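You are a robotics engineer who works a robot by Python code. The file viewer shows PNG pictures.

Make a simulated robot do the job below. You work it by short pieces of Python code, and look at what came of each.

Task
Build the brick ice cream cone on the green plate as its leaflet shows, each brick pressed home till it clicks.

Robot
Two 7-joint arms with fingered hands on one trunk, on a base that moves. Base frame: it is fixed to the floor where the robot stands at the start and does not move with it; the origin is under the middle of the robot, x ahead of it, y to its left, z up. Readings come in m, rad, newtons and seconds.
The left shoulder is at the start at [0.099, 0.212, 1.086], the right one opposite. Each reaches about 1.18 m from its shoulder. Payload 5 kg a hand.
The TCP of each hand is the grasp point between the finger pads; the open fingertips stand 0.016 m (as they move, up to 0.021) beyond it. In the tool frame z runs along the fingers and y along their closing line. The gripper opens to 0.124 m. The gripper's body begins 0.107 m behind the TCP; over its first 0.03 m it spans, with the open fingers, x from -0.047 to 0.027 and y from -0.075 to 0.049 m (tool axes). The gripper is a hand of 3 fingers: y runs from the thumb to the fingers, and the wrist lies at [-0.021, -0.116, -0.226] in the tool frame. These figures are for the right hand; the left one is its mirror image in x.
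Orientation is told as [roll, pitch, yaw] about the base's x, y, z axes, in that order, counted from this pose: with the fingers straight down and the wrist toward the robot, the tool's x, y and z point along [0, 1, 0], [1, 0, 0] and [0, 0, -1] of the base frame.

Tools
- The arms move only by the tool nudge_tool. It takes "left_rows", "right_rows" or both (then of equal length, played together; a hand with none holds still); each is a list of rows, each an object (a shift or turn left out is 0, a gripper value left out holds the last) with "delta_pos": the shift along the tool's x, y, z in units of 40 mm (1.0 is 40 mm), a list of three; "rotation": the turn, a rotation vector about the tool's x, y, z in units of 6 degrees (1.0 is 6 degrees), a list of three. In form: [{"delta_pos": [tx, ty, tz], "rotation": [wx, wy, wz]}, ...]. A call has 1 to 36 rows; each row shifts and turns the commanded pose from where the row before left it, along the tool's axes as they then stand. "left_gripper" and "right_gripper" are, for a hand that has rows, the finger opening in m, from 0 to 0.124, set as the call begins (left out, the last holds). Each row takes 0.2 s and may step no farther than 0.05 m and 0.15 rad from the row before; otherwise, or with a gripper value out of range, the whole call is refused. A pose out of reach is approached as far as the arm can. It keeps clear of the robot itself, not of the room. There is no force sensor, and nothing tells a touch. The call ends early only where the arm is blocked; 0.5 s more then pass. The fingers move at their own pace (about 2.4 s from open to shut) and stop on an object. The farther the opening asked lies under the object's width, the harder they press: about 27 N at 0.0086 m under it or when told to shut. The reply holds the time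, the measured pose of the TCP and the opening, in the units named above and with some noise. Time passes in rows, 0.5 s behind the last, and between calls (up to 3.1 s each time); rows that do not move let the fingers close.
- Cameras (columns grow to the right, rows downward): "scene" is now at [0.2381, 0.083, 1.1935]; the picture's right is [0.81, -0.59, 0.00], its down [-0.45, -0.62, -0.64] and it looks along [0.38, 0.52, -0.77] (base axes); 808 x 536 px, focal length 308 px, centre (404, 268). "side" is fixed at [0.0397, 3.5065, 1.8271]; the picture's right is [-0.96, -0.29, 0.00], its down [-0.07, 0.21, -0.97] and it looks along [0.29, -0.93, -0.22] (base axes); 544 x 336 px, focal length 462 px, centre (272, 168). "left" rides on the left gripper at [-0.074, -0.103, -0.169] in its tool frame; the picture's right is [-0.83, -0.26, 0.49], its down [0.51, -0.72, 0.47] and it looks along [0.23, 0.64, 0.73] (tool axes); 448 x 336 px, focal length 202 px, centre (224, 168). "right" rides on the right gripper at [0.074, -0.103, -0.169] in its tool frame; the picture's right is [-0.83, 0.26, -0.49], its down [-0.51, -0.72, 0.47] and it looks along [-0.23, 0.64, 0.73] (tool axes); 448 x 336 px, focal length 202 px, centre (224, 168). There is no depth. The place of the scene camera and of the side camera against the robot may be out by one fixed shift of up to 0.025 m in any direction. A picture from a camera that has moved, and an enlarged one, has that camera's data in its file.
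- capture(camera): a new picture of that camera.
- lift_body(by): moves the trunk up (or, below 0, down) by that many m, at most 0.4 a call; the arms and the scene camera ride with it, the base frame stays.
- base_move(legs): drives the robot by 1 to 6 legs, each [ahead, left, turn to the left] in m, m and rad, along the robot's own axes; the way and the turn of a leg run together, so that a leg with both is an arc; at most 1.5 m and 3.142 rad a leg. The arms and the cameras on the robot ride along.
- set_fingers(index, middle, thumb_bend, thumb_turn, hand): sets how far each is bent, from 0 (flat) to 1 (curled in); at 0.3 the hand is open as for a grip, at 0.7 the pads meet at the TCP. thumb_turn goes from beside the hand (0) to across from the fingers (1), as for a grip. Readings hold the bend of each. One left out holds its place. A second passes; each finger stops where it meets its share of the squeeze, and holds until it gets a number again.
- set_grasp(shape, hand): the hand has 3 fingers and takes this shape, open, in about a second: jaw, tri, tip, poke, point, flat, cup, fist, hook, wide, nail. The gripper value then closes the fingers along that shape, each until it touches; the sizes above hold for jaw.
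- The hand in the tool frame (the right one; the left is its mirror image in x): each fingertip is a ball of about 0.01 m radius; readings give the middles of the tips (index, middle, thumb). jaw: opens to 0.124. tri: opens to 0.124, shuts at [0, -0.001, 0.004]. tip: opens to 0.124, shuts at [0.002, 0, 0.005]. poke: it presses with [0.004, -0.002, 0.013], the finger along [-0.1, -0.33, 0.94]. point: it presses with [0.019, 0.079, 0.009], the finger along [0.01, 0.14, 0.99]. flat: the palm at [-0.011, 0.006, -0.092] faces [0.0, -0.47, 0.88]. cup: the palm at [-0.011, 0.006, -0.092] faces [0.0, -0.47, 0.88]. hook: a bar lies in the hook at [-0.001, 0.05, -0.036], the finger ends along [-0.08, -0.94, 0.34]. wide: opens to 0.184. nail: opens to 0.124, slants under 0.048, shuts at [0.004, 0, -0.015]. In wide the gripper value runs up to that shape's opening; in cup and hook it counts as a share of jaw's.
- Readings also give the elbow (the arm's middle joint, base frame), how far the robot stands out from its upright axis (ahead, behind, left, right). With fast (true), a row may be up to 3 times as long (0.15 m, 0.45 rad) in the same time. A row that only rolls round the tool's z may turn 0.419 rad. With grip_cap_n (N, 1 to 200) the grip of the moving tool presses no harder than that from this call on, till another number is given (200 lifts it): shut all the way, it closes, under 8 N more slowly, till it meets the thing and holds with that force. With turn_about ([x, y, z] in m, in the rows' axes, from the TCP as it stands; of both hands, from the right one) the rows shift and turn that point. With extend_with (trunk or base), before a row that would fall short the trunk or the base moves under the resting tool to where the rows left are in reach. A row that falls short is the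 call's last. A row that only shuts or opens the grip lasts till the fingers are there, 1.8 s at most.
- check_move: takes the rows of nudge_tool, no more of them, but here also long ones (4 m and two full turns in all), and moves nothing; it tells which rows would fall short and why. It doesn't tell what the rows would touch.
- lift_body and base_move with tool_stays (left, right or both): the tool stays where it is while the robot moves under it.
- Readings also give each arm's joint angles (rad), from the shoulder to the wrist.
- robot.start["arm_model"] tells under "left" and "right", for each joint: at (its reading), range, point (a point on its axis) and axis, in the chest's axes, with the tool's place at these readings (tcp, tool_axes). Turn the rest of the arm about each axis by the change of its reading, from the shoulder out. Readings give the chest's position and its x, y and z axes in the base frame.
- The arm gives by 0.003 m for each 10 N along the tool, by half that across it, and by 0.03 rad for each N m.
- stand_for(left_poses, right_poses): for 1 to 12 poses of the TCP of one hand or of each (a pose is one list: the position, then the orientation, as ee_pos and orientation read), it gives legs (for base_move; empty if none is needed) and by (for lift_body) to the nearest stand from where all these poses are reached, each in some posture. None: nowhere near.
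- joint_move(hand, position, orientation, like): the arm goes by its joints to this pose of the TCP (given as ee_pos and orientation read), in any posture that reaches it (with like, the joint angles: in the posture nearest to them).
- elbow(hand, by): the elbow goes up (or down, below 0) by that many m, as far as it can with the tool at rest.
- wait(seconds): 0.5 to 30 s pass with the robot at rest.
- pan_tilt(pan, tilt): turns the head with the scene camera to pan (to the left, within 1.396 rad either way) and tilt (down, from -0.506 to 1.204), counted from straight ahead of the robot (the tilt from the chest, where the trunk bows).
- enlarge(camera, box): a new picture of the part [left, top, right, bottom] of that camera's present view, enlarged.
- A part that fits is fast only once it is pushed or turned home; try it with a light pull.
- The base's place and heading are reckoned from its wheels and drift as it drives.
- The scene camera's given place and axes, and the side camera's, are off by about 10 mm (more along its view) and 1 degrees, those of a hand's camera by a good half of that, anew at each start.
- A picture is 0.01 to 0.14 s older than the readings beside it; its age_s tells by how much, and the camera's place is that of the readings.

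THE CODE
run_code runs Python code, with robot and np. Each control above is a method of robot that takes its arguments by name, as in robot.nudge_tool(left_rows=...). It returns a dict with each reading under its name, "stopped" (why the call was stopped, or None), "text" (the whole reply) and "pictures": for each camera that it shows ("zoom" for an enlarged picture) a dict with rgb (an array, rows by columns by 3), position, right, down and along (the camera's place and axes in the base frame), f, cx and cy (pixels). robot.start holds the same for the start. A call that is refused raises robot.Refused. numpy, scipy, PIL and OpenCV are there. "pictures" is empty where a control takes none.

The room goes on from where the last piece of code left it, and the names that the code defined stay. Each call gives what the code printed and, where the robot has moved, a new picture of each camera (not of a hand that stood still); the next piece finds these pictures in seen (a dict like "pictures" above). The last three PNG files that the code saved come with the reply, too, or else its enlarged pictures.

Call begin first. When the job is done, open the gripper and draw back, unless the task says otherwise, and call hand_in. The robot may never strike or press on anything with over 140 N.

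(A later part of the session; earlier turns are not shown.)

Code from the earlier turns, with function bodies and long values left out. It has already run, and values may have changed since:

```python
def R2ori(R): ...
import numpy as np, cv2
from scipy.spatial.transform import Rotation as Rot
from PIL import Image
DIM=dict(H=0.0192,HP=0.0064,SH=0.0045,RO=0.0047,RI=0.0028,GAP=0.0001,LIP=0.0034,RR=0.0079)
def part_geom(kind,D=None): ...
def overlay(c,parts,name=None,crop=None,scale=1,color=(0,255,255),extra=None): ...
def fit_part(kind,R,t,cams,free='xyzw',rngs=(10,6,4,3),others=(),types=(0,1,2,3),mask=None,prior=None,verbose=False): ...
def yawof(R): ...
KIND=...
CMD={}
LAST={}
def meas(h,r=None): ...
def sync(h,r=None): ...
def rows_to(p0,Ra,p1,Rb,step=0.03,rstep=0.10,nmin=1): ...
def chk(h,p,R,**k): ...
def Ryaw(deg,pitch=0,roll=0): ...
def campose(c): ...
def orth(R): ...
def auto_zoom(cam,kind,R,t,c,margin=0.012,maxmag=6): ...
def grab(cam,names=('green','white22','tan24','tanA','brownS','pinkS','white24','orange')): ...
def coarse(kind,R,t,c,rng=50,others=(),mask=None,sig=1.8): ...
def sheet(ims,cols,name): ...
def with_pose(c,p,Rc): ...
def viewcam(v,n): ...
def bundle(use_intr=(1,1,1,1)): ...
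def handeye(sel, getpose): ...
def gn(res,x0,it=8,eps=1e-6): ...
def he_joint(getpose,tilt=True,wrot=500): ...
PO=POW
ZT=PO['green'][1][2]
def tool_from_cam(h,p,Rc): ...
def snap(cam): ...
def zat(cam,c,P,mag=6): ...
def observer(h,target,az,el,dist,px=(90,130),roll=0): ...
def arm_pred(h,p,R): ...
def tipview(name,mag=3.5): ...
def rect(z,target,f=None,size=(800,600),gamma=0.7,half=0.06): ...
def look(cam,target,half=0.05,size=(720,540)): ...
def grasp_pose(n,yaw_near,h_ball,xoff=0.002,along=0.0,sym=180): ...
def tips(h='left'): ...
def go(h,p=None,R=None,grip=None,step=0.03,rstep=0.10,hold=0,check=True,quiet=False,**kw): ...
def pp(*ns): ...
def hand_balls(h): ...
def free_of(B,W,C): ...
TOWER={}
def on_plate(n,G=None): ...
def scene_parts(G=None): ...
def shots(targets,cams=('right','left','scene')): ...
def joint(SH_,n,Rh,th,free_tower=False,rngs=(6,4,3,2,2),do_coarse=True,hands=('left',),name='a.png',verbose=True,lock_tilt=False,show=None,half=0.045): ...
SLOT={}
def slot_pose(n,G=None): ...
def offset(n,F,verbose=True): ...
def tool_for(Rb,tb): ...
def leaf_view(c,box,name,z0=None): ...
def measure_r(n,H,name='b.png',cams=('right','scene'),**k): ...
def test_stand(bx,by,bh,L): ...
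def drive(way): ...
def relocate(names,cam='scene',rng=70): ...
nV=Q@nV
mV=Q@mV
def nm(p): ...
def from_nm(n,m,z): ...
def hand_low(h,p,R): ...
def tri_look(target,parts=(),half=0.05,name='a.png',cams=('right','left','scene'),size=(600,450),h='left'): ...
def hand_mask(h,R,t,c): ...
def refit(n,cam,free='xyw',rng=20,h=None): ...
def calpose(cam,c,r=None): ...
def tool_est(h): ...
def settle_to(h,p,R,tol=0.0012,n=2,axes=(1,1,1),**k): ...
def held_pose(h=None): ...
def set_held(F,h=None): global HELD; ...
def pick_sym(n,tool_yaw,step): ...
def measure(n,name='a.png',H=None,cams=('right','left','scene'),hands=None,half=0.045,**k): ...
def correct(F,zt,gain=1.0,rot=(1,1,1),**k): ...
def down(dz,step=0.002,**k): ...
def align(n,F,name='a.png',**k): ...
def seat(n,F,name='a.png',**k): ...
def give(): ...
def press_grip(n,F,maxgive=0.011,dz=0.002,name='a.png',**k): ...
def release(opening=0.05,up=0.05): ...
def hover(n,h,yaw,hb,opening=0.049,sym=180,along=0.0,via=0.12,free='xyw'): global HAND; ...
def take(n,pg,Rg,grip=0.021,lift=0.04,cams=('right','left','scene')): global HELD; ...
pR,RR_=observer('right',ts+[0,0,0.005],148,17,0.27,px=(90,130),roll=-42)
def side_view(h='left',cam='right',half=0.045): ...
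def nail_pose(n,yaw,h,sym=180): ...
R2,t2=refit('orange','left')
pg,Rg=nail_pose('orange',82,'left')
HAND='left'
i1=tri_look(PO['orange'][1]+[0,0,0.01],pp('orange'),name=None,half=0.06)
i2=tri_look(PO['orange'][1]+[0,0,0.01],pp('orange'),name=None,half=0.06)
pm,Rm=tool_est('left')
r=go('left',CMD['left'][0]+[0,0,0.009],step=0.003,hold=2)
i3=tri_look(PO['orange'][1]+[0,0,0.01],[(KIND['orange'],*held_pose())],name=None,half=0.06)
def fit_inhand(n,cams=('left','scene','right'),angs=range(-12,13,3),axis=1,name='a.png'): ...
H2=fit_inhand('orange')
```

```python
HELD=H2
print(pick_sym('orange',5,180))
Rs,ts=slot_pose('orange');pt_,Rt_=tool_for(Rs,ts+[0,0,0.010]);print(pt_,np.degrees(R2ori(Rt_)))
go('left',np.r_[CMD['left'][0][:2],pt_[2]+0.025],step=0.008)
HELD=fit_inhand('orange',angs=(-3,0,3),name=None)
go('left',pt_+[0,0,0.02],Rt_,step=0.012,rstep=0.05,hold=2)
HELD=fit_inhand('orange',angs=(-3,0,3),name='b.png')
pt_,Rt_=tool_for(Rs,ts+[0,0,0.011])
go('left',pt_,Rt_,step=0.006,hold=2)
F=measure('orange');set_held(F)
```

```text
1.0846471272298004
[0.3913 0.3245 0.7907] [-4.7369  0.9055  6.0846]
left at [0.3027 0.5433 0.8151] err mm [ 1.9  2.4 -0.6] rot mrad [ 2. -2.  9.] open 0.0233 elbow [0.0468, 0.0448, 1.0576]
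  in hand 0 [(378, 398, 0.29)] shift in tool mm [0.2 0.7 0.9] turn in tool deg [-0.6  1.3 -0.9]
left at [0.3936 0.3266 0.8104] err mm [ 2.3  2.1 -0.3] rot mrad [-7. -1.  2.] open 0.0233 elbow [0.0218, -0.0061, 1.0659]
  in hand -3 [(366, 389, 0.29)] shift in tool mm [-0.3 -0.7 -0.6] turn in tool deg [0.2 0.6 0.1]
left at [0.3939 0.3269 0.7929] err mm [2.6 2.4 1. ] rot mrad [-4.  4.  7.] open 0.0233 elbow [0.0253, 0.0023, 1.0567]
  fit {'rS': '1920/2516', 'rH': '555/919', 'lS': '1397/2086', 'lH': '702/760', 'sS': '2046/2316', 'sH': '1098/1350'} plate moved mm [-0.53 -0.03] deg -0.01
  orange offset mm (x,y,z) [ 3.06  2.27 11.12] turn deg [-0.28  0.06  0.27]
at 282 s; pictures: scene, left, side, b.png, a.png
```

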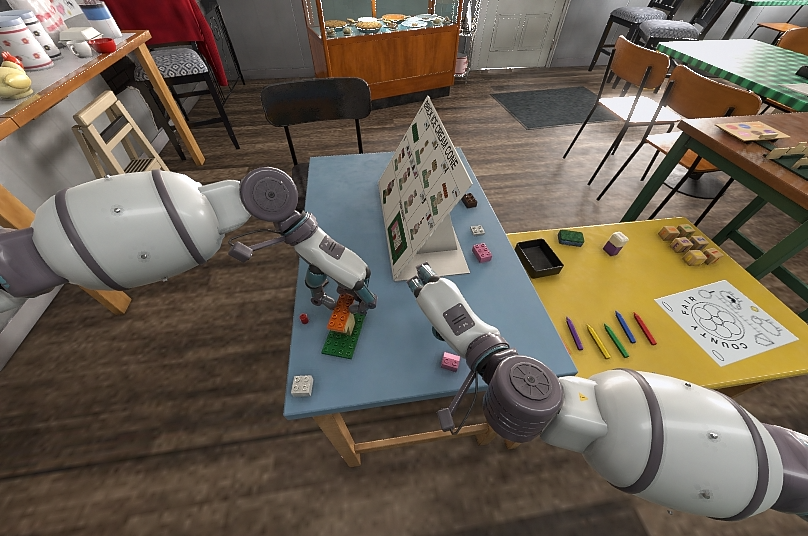

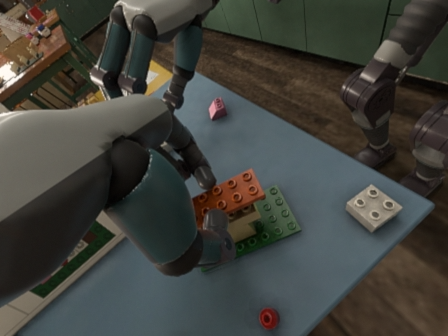

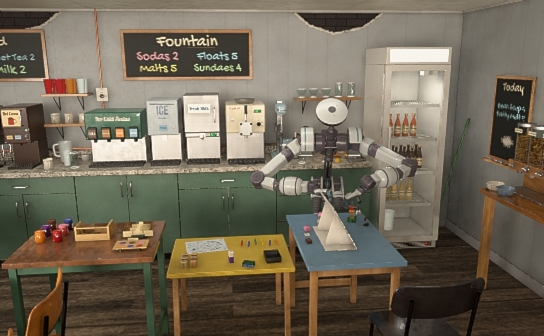

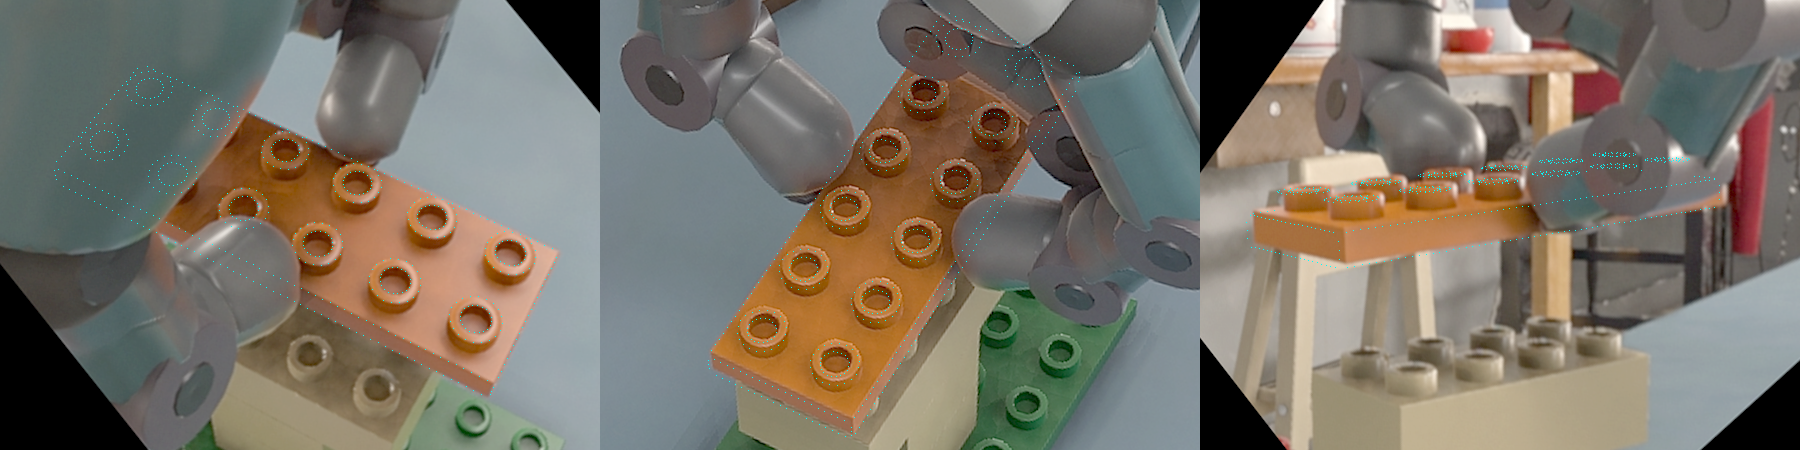

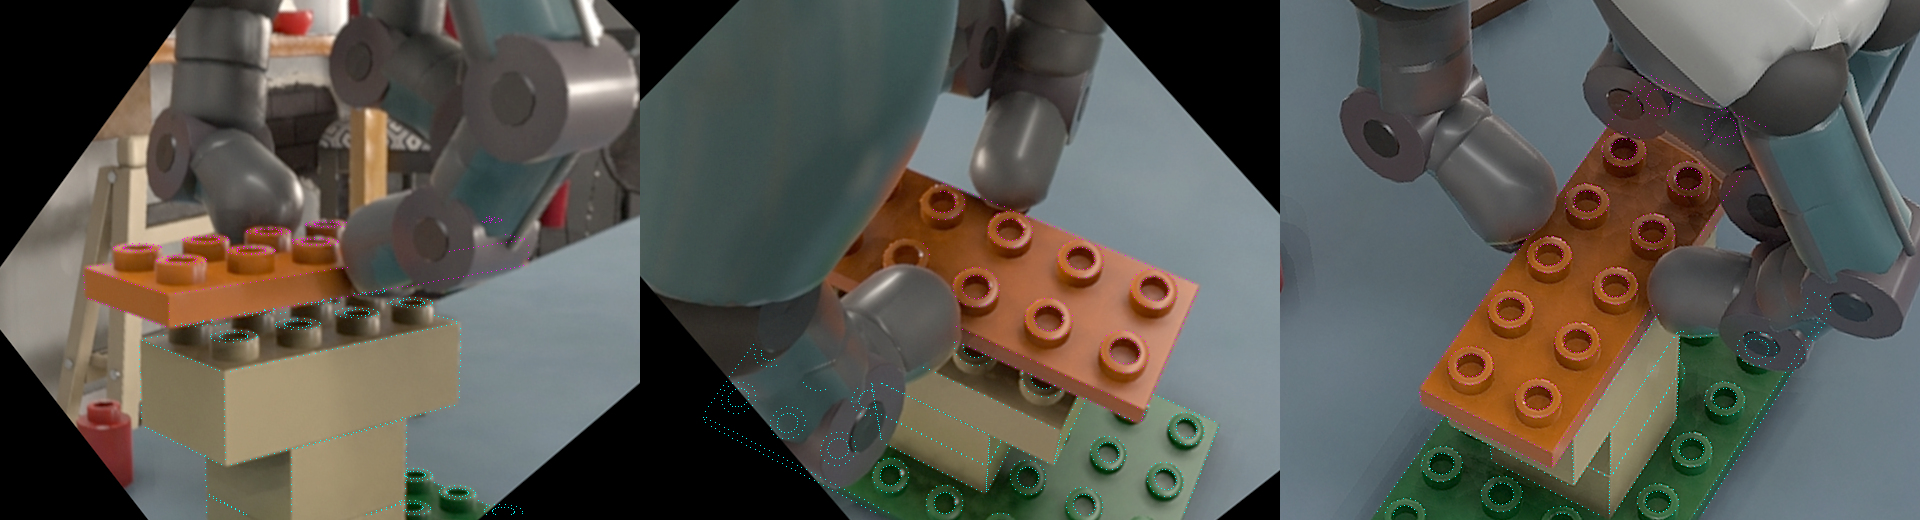

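```python
F=align('orange',F);F=seat('orange',F);print(give())
```

```text
fit {'rS': '1653/2086', 'rH': '323/973', 'lS': '1222/1875', 'lH': '392/758', 'sS': '2023/2257', 'sH': '618/1326'} plate moved mm [-0.46  0.19] deg -0.03
  orange offset mm (x,y,z) [ 0.54 -0.64  2.58] turn deg [ 0.38 -0.2  -0.06]
  fit {'rS': '1835/2446', 'rH': '546/905', 'lS': '1274/1935', 'lH': '701/758', 'sS': '2060/2319', 'sH': '1107/1336'} plate moved mm [-0.26  0.2 ] deg -0.01
  orange offset mm (x,y,z) [-0.09  0.25  8.68] turn deg [ 0.01  0.17 -0.26]
  fit {'rS': '1723/2162', 'rH': '600/927', 'lS': '1207/1883', 'lH': '737/788', 'sS': '2015/2293', 'sH': '1094/1324'} plate moved mm [-0.37 -0.43] deg 0.04
  orange offset mm (x,y,z) [-0.06  0.23  3.68] turn deg [-0.21 -0.31  0.3 ]
left at [0.389  0.3249 0.7855] err mm [ 1.1  2.5 -0.5] rot mrad [-4.  1.  4.] open 0.0232 elbow [0.0257, -0.0027, 1.0545]
  fit {'rS': '1732/2165', 'rH': '617/935', 'lS': '1245/1905', 'lH': '737/788', 'sS': '2012/2296', 'sH': '1098/1324'} plate moved mm [-0.21 -0.11] deg -0.03
  orange offset mm (x,y,z) [-0.08  0.26  3.4 ] turn deg [-0.35 -0.18  0.28]
  seated
-0.0015084019607350951
at 285 s; pictures: scene, left, side, a.png
```

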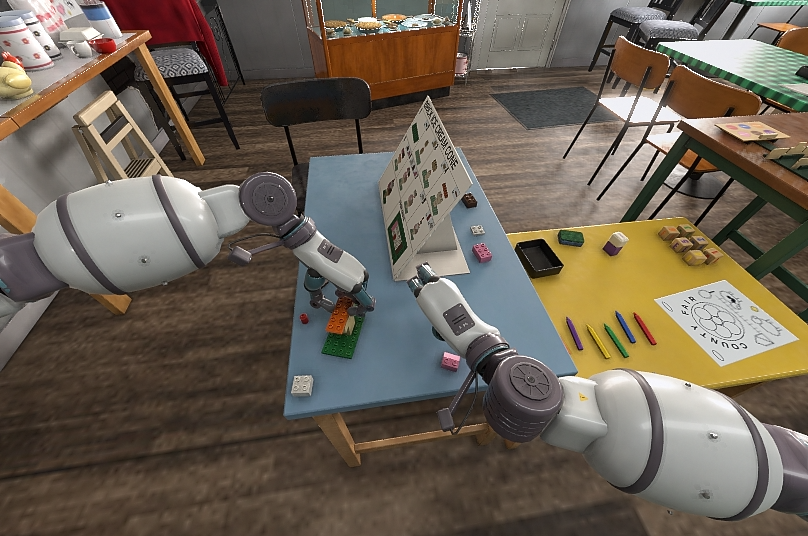

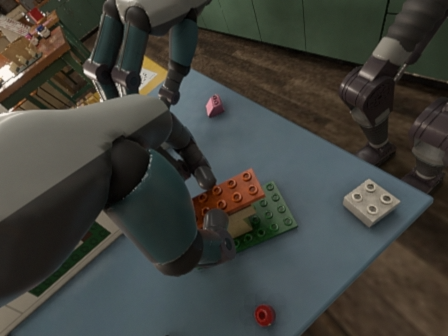

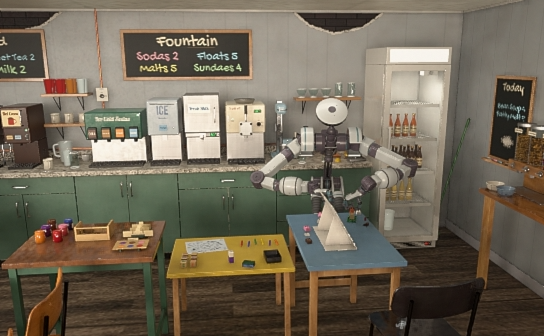

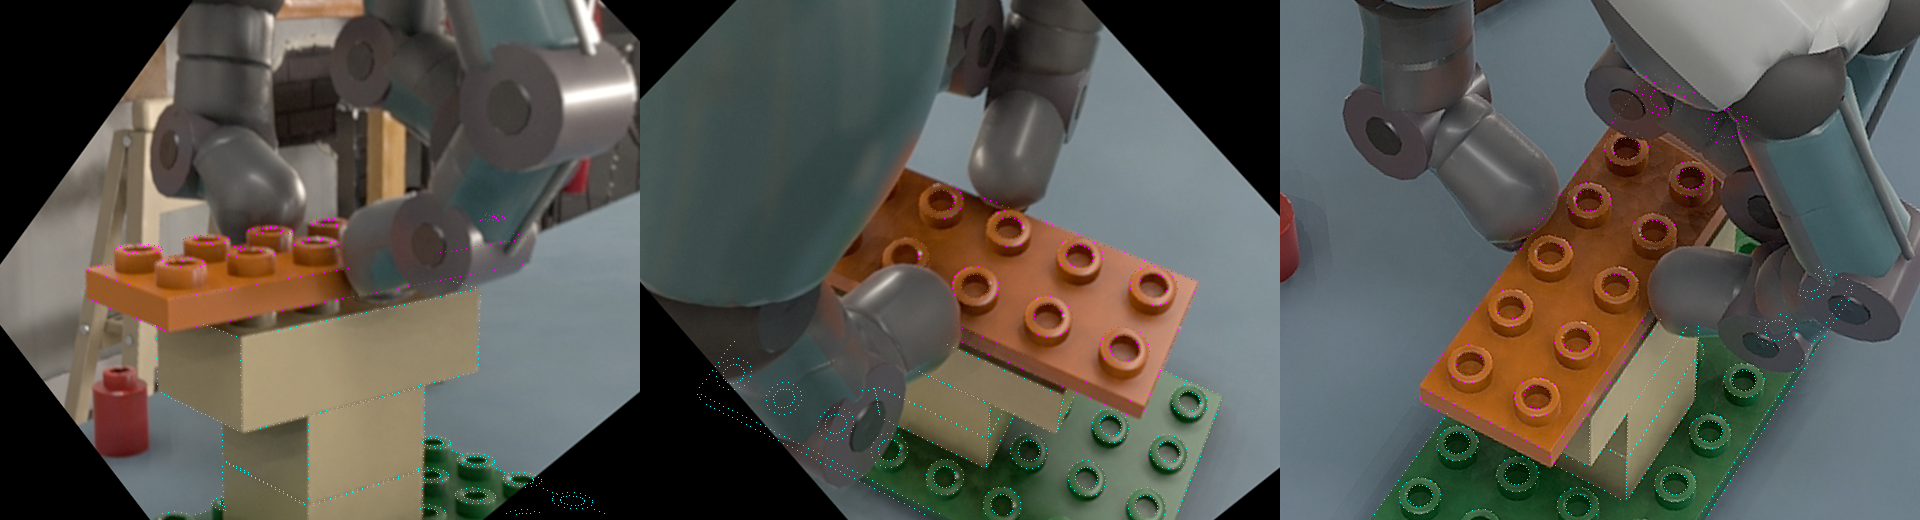

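```python
print(HAND, CMD['left'][0], list(TOWER))
src7b=open('vis6.py').read()
i=src7b.index('def joint(');j=src7b.index('SLOT={}')
exec(src7b[i:j].replace("return dict(G=G,","return dict(q=q,G=G,"))
def qual(F):
    v=[a/b for (c,k),(a,b) in F['q'].items() if k=='H' and b>60];return float(np.mean(v)) if v else 0
def measure(n,name='a.png',H=None,cams=('right','left','scene'),hands=None,half=0.045,**k):
    Rh,th=H or held_pose();L=max(0.03,KIND[n][1]*0.008+0.008)
    S_=shots([(th+[0,0,0.002],L),(PO['green'][1]+[0,0,0.01+0.3*(th[2]-ZT)],0.06)],cams=cams)
    kw=dict(hands=hands or (HAND,),half=max(half,L+0.012));kw.update(k)
    F=joint(S_,n,Rh,th,name=name,**kw)
    if qual(F)<0.72:
        kw['do_coarse']=False;F2=joint(S_,n,Rh,th,name='_t.png' if name else None,**kw)
        if qual(F2)>qual(F):
            F=F2
            if name: os.replace('_t.png',name)
        elif name: os.remove('_t.png')
    F['S']=S_;F['d'],F['rv']=offset(n,F)
    if qual(F)<0.6: raise RuntimeError('poor fit %.2f'%qual(F))
    return F
F=measure('orange',name=None);set_held(F)
F=press_grip('orange',F,maxgive=0.0035,dz=0.0015)
```

```text
left [0.3879 0.3224 0.786 ] ['tanA', 'tanB', 'tan24']
  fit {'rS': '1724/2165', 'rH': '620/935', 'lS': '1263/1897', 'lH': '736/786', 'sS': '2020/2296', 'sH': '1099/1324'} plate moved mm [-0.2  -0.11] deg -0.04
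  orange offset mm (x,y,z) [-0.08  0.26  3.38] turn deg [-0.39 -0.19  0.28]
  orange offset mm (x,y,z) [-0.06  0.25  3.31] turn deg [-0.41  0.39  0.27]
   give 0.1 mm, slip -0.3 mm, plate [ 0.  -0.5]
  orange offset mm (x,y,z) [-0.05  0.23  3.27] turn deg [-0.47  0.5   0.27]
   give 1.3 mm, slip -0.0 mm, plate [ 0.1 -0.9]
  orange offset mm (x,y,z) [-0.08  0.26  3.19] turn deg [-0.41  0.08  0.24]
   give 1.8 mm, slip 0.4 mm, plate [-0.  -0.4]
  orange offset mm (x,y,z) [-0.07  0.25  3.19] turn deg [-0.4  -0.03  0.28]
   give 3.2 mm, slip 0.6 mm, plate [ 0.2 -0.1]
  orange offset mm (x,y,z) [-0.05  0.2   3.12] turn deg [-0.45 -0.11  0.25]
   give 4.4 mm, slip 1.3 mm, plate [0.1 0.2]
at 288 s; pictures: scene, side, a.png
```

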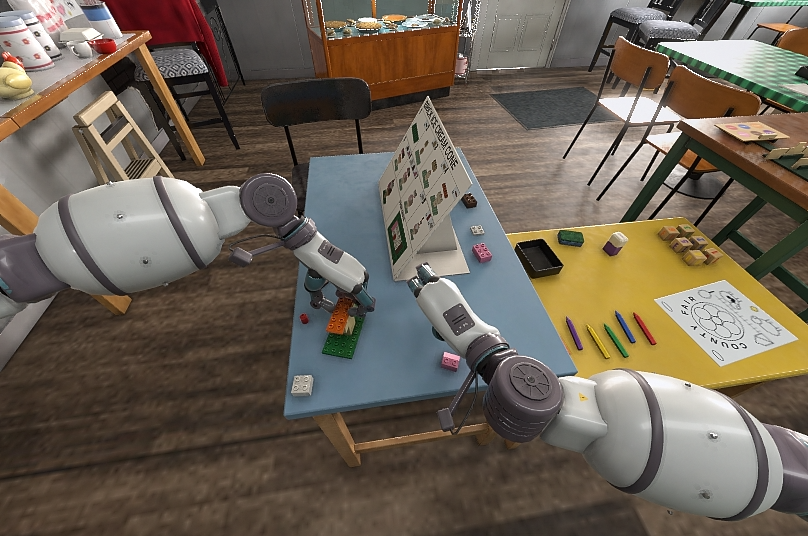

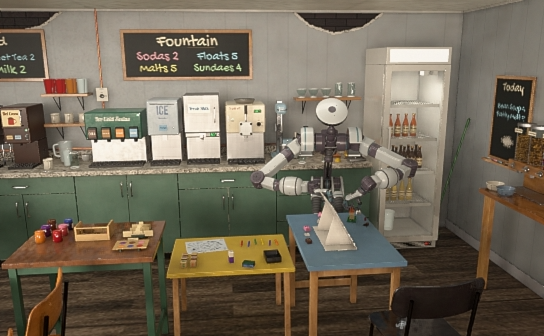

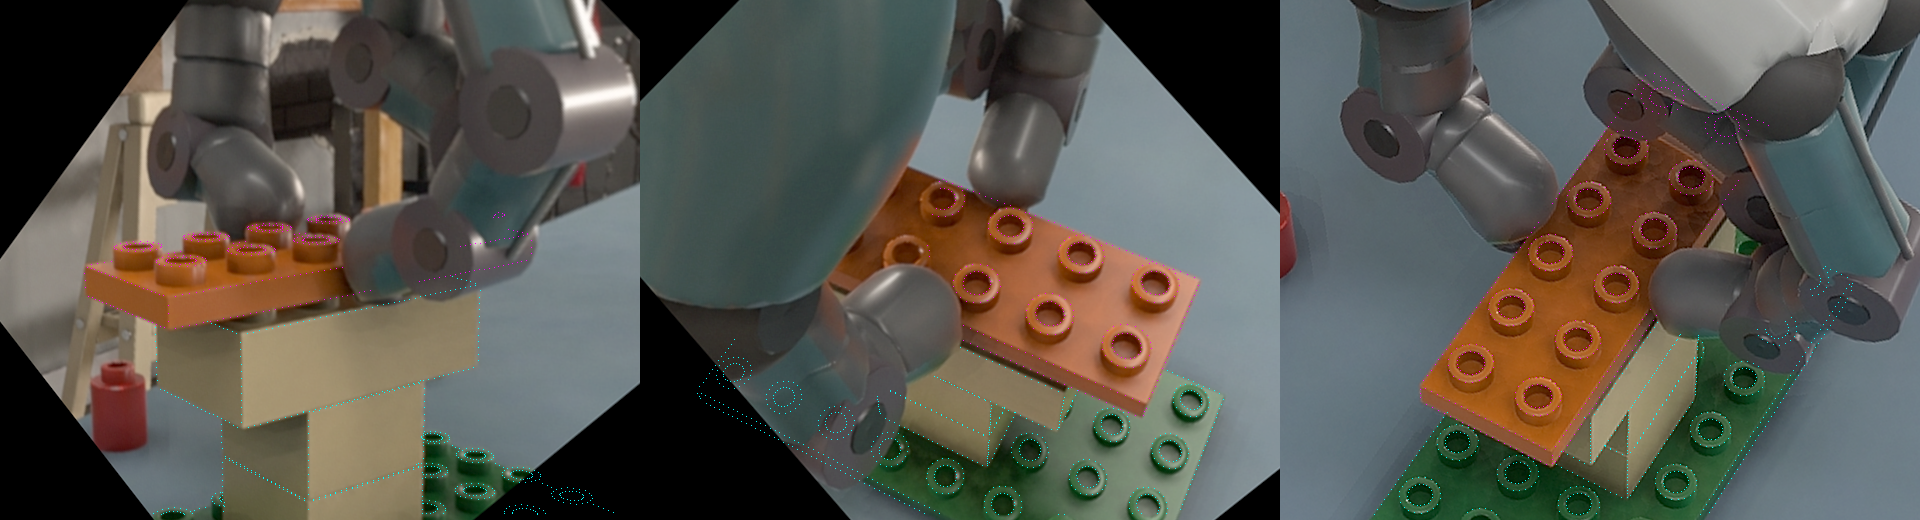

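```python
PO['green']=F['G']
release(opening=0.044,up=0.05)
def to_poke(h):
    LAST['r']=robot.set_grasp(shape='poke',hand=h);LAST['r']=robot.wait(seconds=1.5);print('  poke tip',LAST['r'][h+'_fingertips'][0])
def poke_at(n,F,local=(0,0),maxgive=0.014,mingive=0.010,dz=0.0025,name='a.png',yaw=None,cams=None):
    """fingertip of HAND on the top of part n, at local (plate axes) from its middle"""
    h=HAND;G=PO['green'];cams=cams or ('scene','right' if h=='left' else 'left')
    R=Ryaw(yaw if yaw is not None else np.degrees(yawof(G[0]))+(90 if h=='left' else 270))
    tip=np.array([-0.0042 if h=='left' else 0.0042,0.002,0.0043])
    top=slot_pose(n)[1]+[0,0,part_geom(KIND[n])[2]+DIM['SH']+F['d'][2]]+G[0]@[local[0],local[1],0]
    pc=top+[0,0,0.008]-R@tip
    settle_to(h,pc+[0,0,0.006],R,step=0.012,tol=0.001,n=2,grip_cap_n=200)
    go(h,CMD[h][0]-[0,0,0.007],step=0.002,hold=1,quiet=True)
    for i in range(10):
        down(dz,quiet=True);F=measure(n,H=F['H'],name=name,cams=cams,verbose=False);gv=give()
        print('   give %.1f mm, plate'%(gv*1000),((F['G'][1]-G[1])[:2]*1000).round(1),'tip',((tips(h)[0]-top)*1000).round(1))
        if gv>maxgive or np.abs(F['rv'][:2]).max()>0.08: break
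        if F['d'][2]<0.00015 and np.abs(F['rv'][:2]).max()<0.009 and gv>mingive: break
    return F
def unpoke(up=0.04):
    h=HAND;go(h,CMD[h][0]+[0,0,max(0,give())+0.006],step=0.003,hold=1,quiet=True);go(h,CMD[h][0]+[0,0,up],step=0.015,hold=1)
to_poke('left')
F=measure('orange',H=F['H'],name=None,cams=('right','scene'));PO['green']=F['G']
F=poke_at('orange',F,local=(-0.001,0))
```

```text
left at [0.3889 0.3229 0.8314] err mm [ 1.   0.5 -0.7] rot mrad [-1.  3.  6.] open 0.0441 elbow [0.0198, -0.004, 1.0718]
  poke tip [-0.0038, 0.0016, 0.0033]
  fit {'rS': '1755/2140', 'rH': '840/1347', 'sS': '2463/2613', 'sH': '963/1046'} plate moved mm [ 0.11 -0.27] deg 0.01
  orange offset mm (x,y,z) [-0.14  0.31  2.97] turn deg [-0.32 -0.06  0.32]
left at [0.3904 0.3293 0.8151] err mm [ 3.4  1.5 -0.6] rot mrad [-2.  2.  5.] open 0.0002 elbow [0.012, -0.0178, 1.0692]
   trimmed [-3.8 -1.7  0.6] -> [-2.2  0.6  0.3]
   trimmed [ 2.2 -0.6 -0.3] -> [ 0.9  0.  -1.6]
  orange offset mm (x,y,z) [-0.1   0.25  3.05] turn deg [-0.25 -0.29  0.34]
   give 0.9 mm, plate [ 0.9 -0.2] tip [ 0.7 -1.9  5.9]
  orange offset mm (x,y,z) [-0.13  0.27  2.99] turn deg [-0.17 -0.25  0.33]
   give 3.6 mm, plate [ 0.8 -0.3] tip [-1.1 -2.4  6.2]
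  orange offset mm (x,y,z) [-0.13  0.21  2.89] turn deg [-0.1   0.28  0.34]
   give 5.6 mm, plate [1.4 0.1] tip [-1.3 -2.5  5.7]
  orange offset mm (x,y,z) [-0.16  0.23  1.76] turn deg [-0.44  5.94  0.26]
   give 7.8 mm, plate [1.3 0. ] tip [ 1.2 -0.8  6.4]
at 303 s; pictures: scene, left, side, a.png
```

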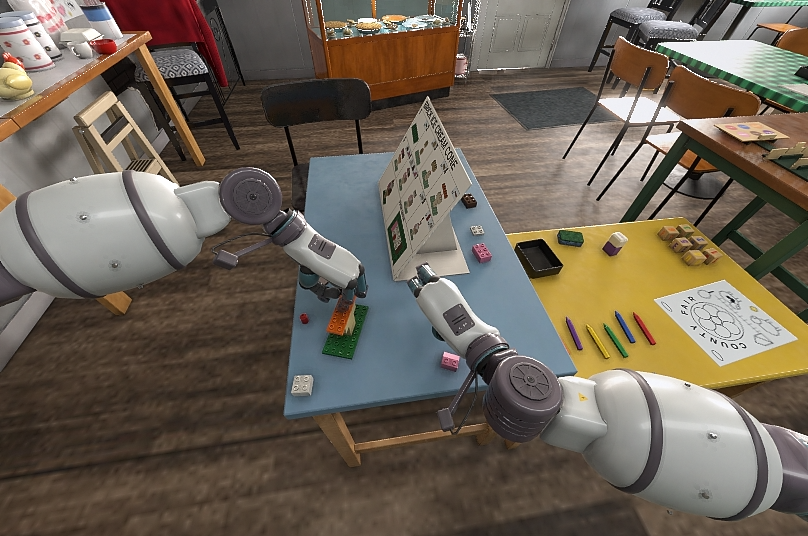

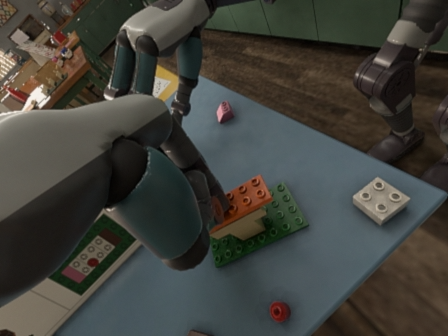

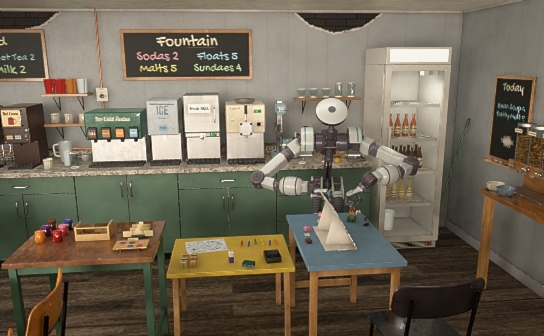

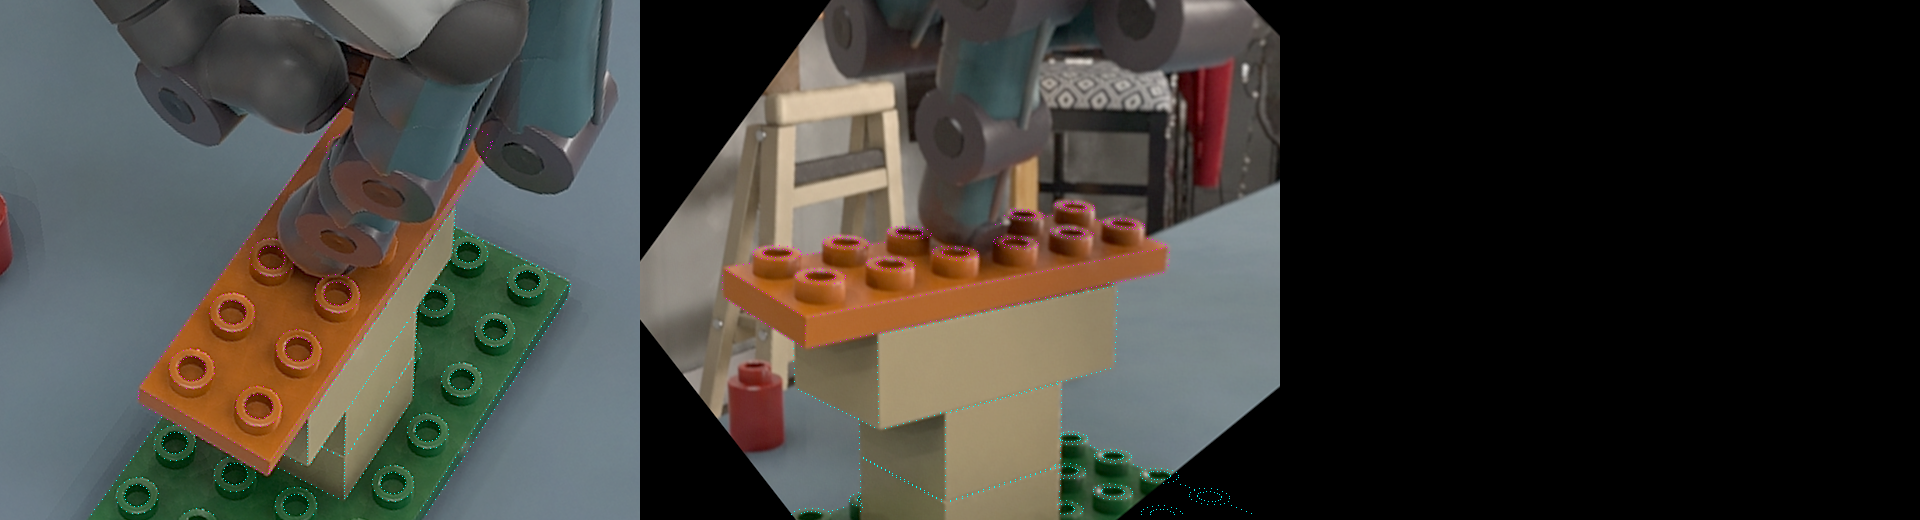

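```python
G0=PO['green']
for i in range(4):
    down(0.0022,quiet=True);F=measure('orange',H=F['H'],cams=('scene','right'),verbose=False,rngs=(8,6,4,3,2,2));gv=give()
    print('   give %.1f mm, plate'%(gv*1000),((F['G'][1]-G0[1])[:2]*1000).round(1),'hand-cmd',((tool_est('left')[0]-CMD['left'][0])*1000).round(1))
    if gv>0.015 or np.abs(F['rv'][:2]).max()>0.13: break
    if F['d'][2]<0.00015 and gv>0.012: break
```

```text
orange offset mm (x,y,z) [-0.13  0.2   1.91] turn deg [-0.38  5.92  0.24]
   give 9.7 mm, plate [ 1.1 -0. ] hand-cmd [4.6 1.6 9.7]
  orange offset mm (x,y,z) [-0.07  0.19  0.02] turn deg [-0.18 -0.25  0.24]
   give 10.0 mm, plate [ 0.8 -0. ] hand-cmd [ 6.2  2.3 10. ]
  orange offset mm (x,y,z) [-2.22  0.8  -0.56] turn deg [-0.11 -0.18  0.33]
   give 8.7 mm, plate [-5.6 -1.8] hand-cmd [5.4 2.3 8.7]
  orange offset mm (x,y,z) [-2.    0.85 -0.57] turn deg [-0.1   0.07  0.42]
   give 11.7 mm, plate [-5.5 -1.8] hand-cmd [ 1.9  2.2 11.7]
at 308 s; pictures: scene, left, side, a.png
```

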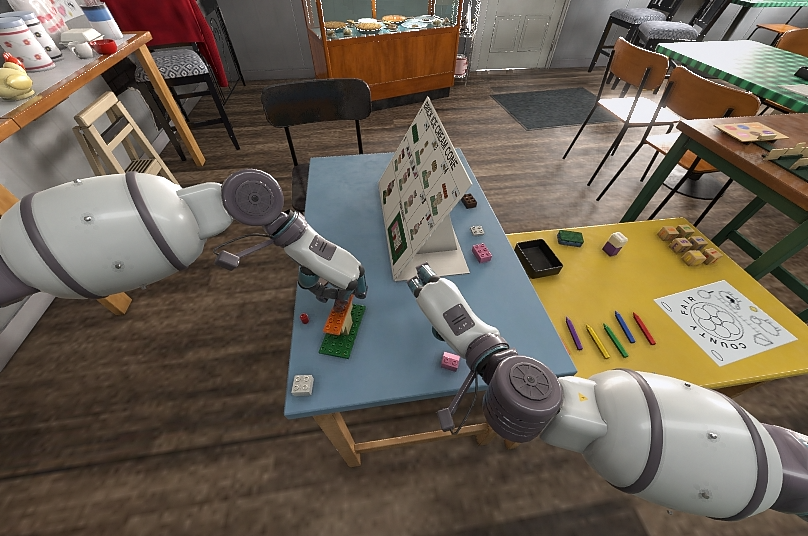

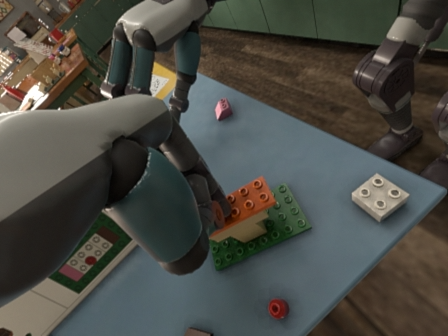

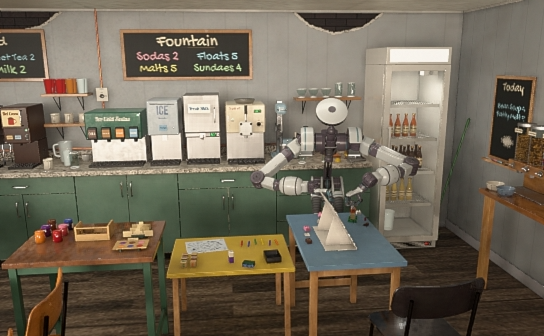

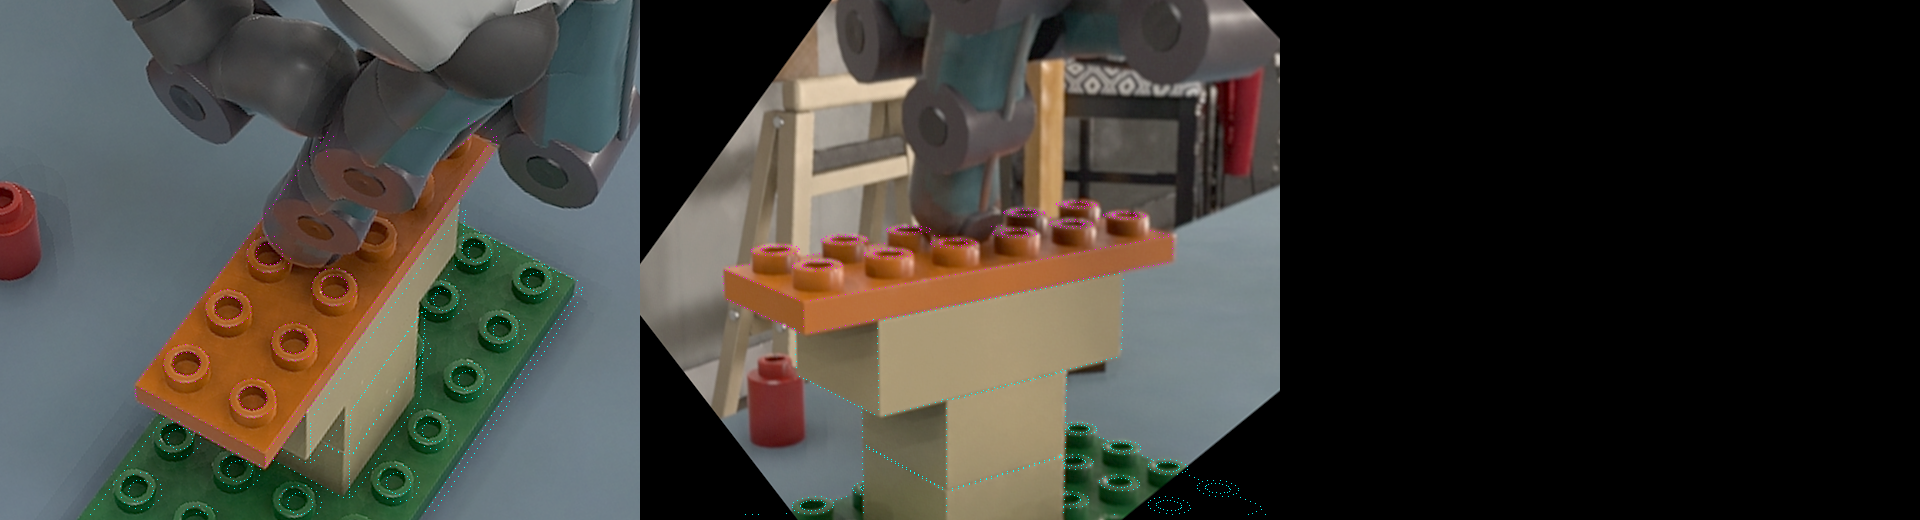

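```python
print(LAST['r']['left_fingertips'])
unpoke(up=0.05)
def find_base(cam='scene',rng=40,extra=()):
    c=snap(cam);R,t=PO['green'];z=zat(cam,c,t+[0,0,0.02],mag=5 if cam=='scene' else 2.2)
    oth=scene_parts()[1:]+[(KIND[n],*slot_pose(n)) for n in extra]
    t2,inf=coarse(KIND['green'],R,t,z,rng=rng,others=oth);d=t2-z['position'];t2=z['position']+d*(ZT-z['position'][2])/d[2]
    R2,t2,info=fit_part(KIND['green'],R,t2,[z],free='xyw',rngs=(7,5,3,2),others=[(k,R_,t_+t2-t) for k,R_,t_ in oth])
    print('  base moved',((t2-t)*1000).round(1),'deg %.2f'%np.degrees(yawof(R2@R.T)),info);PO['green']=(R2,t2)
find_base(extra=('orange',))
LAST['r']=robot.set_grasp(shape='jaw',hand='left');go('left',grip=0.05,hold=8,grip_cap_n=200)
F=measure('orange',H=slot_pose('orange'));PO['green']=F['G'];print(PO['green'][1],np.degrees(yawof(PO['green'][0])))
```

```text
[[-0.0051, -0.0066, 0.0009], [0.0121, -0.0039, -0.0554], [-0.0079, -0.0074, -0.0488]]
left at [0.3892 0.3275 0.8581] err mm [3.8 2.1 0.1] rot mrad [1. 4. 7.] open 0.0002 elbow [0.0077, -0.019, 1.0818]
  base moved [ 9.2  1.9 -0. ] deg -2.29 [(1026, 1066, 0.21)]
left at [0.3892 0.3275 0.8578] err mm [ 3.8  2.1 -0.2] rot mrad [-1.  2.  7.] open 0.049 elbow [0.0116, -0.0193, 1.0844]
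  fit {'rS': '1809/2222', 'rH': '901/1358', 'lS': '1536/1971', 'lH': '1093/1194', 'sS': '2442/2605', 'sH': '1178/1276'} plate moved mm [ 0.59 -0.68] deg 0.05
  orange offset mm (x,y,z) [ 0.05  0.05 -0.  ] turn deg [-0.01  0.26  0.21]
[0.3992 0.324  0.7202] -86.95880361011005
at 315 s; pictures: scene, left, side, a.png
```

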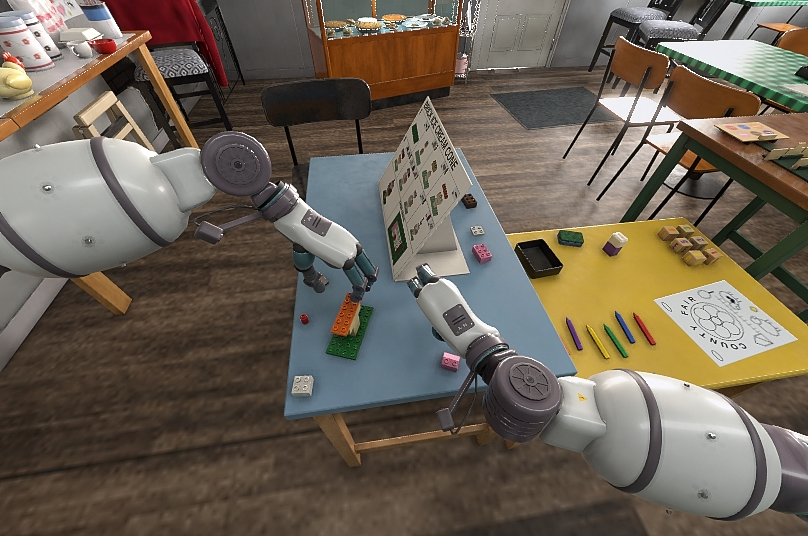

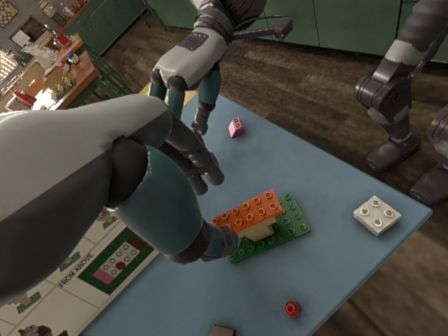

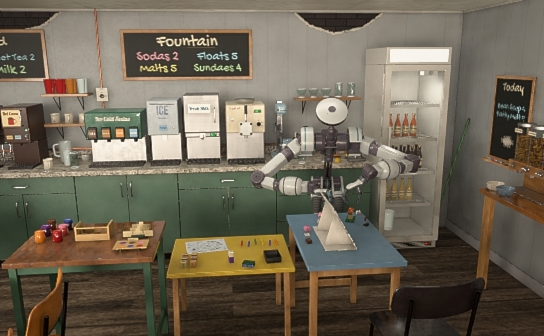

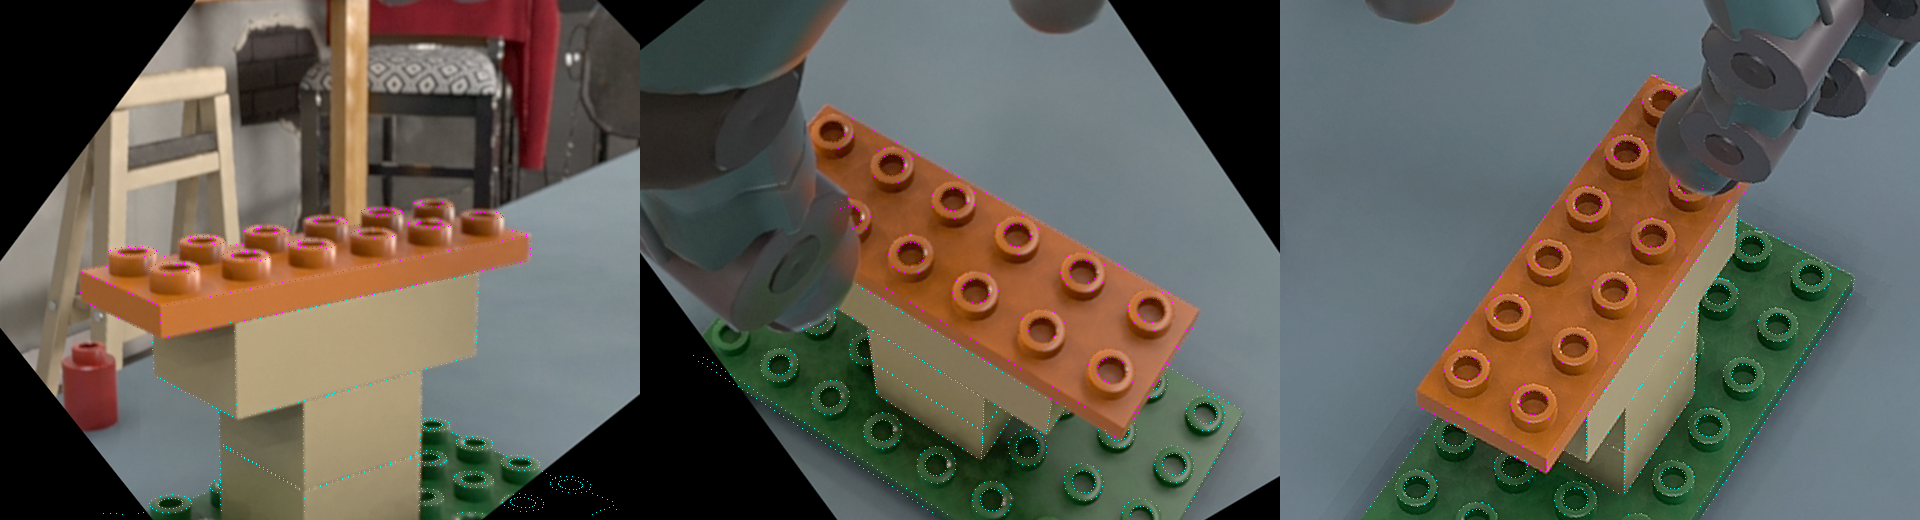

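```python
TOWER['orange']=SLOT['orange']
go('left',[0.30,0.33,0.93],Ryaw(30),grip=0.03)
pL,RL=observer('left',PO['green'][1]+[0,0,0.07],52,18,0.28,px=(358,130),roll=38);print(pL,hand_low('left',pL,RL)[:,2])
go('left',pL+[0,0,0.06],RL);go('left',pL,RL)
go('right',from_nm(0.76,0.11,0.88),RR_);go('right',from_nm(0.90,0.12,0.90),Ryaw(175),grip=0.046)
pg,Rg=grasp_pose('pink23',213,0.0135,xoff=-0.009);print(nm(pg),np.degrees(R2ori(Rg)),arm_pred('right',pg,Rg))
go('right',pg+nV*0.035-mV*0.02+[0,0,0.07],Rg)
HAND='right'
go('right',pg+nV*0.02+[0,0,0.032],Rg,step=0.015,hold=2)
R2,t2=refit('pink23','right');refit('pink23','scene',h='right')
c=look('scene',pg+[0,0,0.06],0.13,size=(900,700));Image.fromarray(c['rgb']).save('a.png')
```

```text
left at [0.3041 0.3306 0.9275] err mm [ 4.1  0.6 -2.5] rot mrad [-4. -0.  6.] open 0.0291 elbow [-0.0191, -0.099, 1.134]
[0.2253 0.3198 0.8454] [0.822 0.833 0.862 0.882 0.932 0.86  0.865]
left at [0.2286 0.3211 0.9061] err mm [3.3 1.3 0.7] rot mrad [-6.  3.  2.] open 0.0309 elbow [-0.0025, -0.3135, 1.0672]
left at [0.2291 0.3217 0.8413] err mm [ 3.8  1.9 -4.1] rot mrad [-4.  2.  1.] open 0.0309 elbow [0.0182, -0.3174, 1.0122]
right at [0.6341 0.4105 0.8795] err mm [-4.9  0.8 -0.5] rot mrad [ 2. -2.  3.] open 0.0296 elbow [1.2271, 0.1664, 1.021]
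right at [0.7597 0.4747 0.9017] err mm [-2.8 -1.7  1.7] rot mrad [ 1.  3. -0.] open 0.0447 elbow [1.2299, 0.2207, 1.1659]
[0.854 0.298 0.738] [   0.        0.     -146.2028] err 0.00 margin 0.71 elbow [1.   0.36 1.06] wrist [0.73 0.7  0.96]
right at [0.6837 0.6162 0.8114] err mm [-3.6  0.9  3.7] rot mrad [ 3. -1.  5.] open 0.0447 elbow [1.0432, 0.3594, 1.1111]
right at [0.6609 0.6279 0.7719] err mm [-4.5  0.5  2.2] rot mrad [ 1. -2.  3.] open 0.0447 elbow [1.0109, 0.3688, 1.0874]
  refit pink23 right [-0.4 -0.6  0. ] -0.00 [(315, 366, 0.22)]
  refit pink23 scene [0.5 0.4 0. ] -0.12 [(257, 270, 0.19)]
at 328 s; pictures: scene, right, left, side, a.png
```

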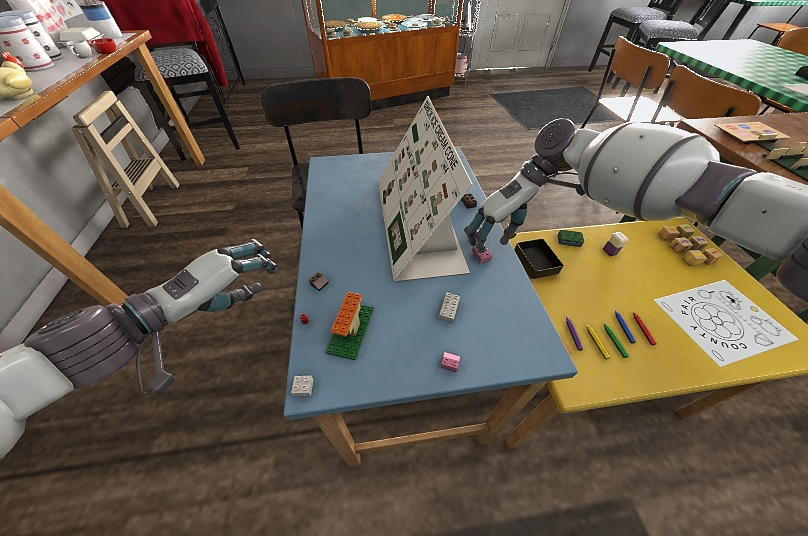

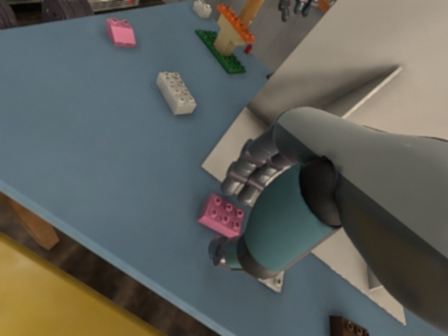

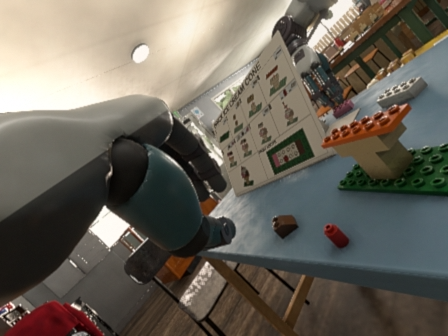

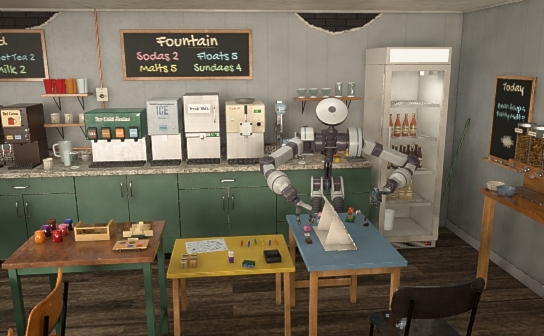

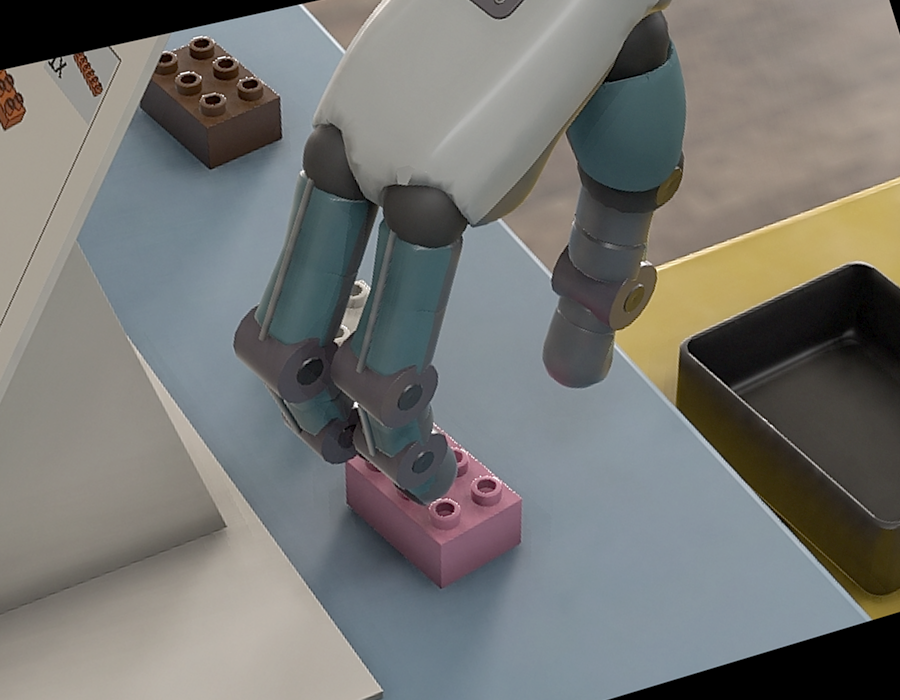

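```python
PO['pink23']=(R2,t2);pg,Rg=grasp_pose('pink23',213,0.0135,xoff=-0.009)
go('right',CMD['right'][0]+pg+[0,0,0.026]-tool_est('right')[0],step=0.008,hold=2);print(((tool_est('right')[0]-pg)*1000).round(1))
go('right',CMD['right'][0]+pg+[0,0,0.012]-tool_est('right')[0],step=0.008,hold=2);print(((tool_est('right')[0]-pg)*1000).round(1))
take('pink23',pg,Rg,lift=0.035,cams=('right','scene','left'))
```

```text
right at [0.649  0.6187 0.7634] err mm [-3.   1.   1.3] rot mrad [ 1. -2.  3.] open 0.0447 elbow [1.0084, 0.368, 1.0853]
[ 1.2 -0.7 25.9]
right at [0.648  0.6194 0.7484] err mm [-2.7  1.   0.2] rot mrad [ 1. -2.  3.] open 0.0447 elbow [1.0043, 0.368, 1.0798]
[ 0.4  0.3 10.7]
right at [0.6487 0.619  0.7382] err mm [-1.6  0.9  0.7] rot mrad [ 1. -2.  3.] open 0.0447 elbow [1.0011, 0.3681, 1.0703]
  off [0.6 0.5 0.6]
right at [0.6487 0.6188 0.738 ] err mm [-1.6  0.7  0.5] rot mrad [ 1. -2.  3.] open 0.0263 elbow [1.0011, 0.3681, 1.0703]
right at [0.6474 0.6182 0.7731] err mm [-2.9  0.1  0.6] rot mrad [ 1. -2.  3.] open 0.0269 elbow [1.0087, 0.3691, 1.0891]
at 334 s; pictures: scene, right, side, a.png
```

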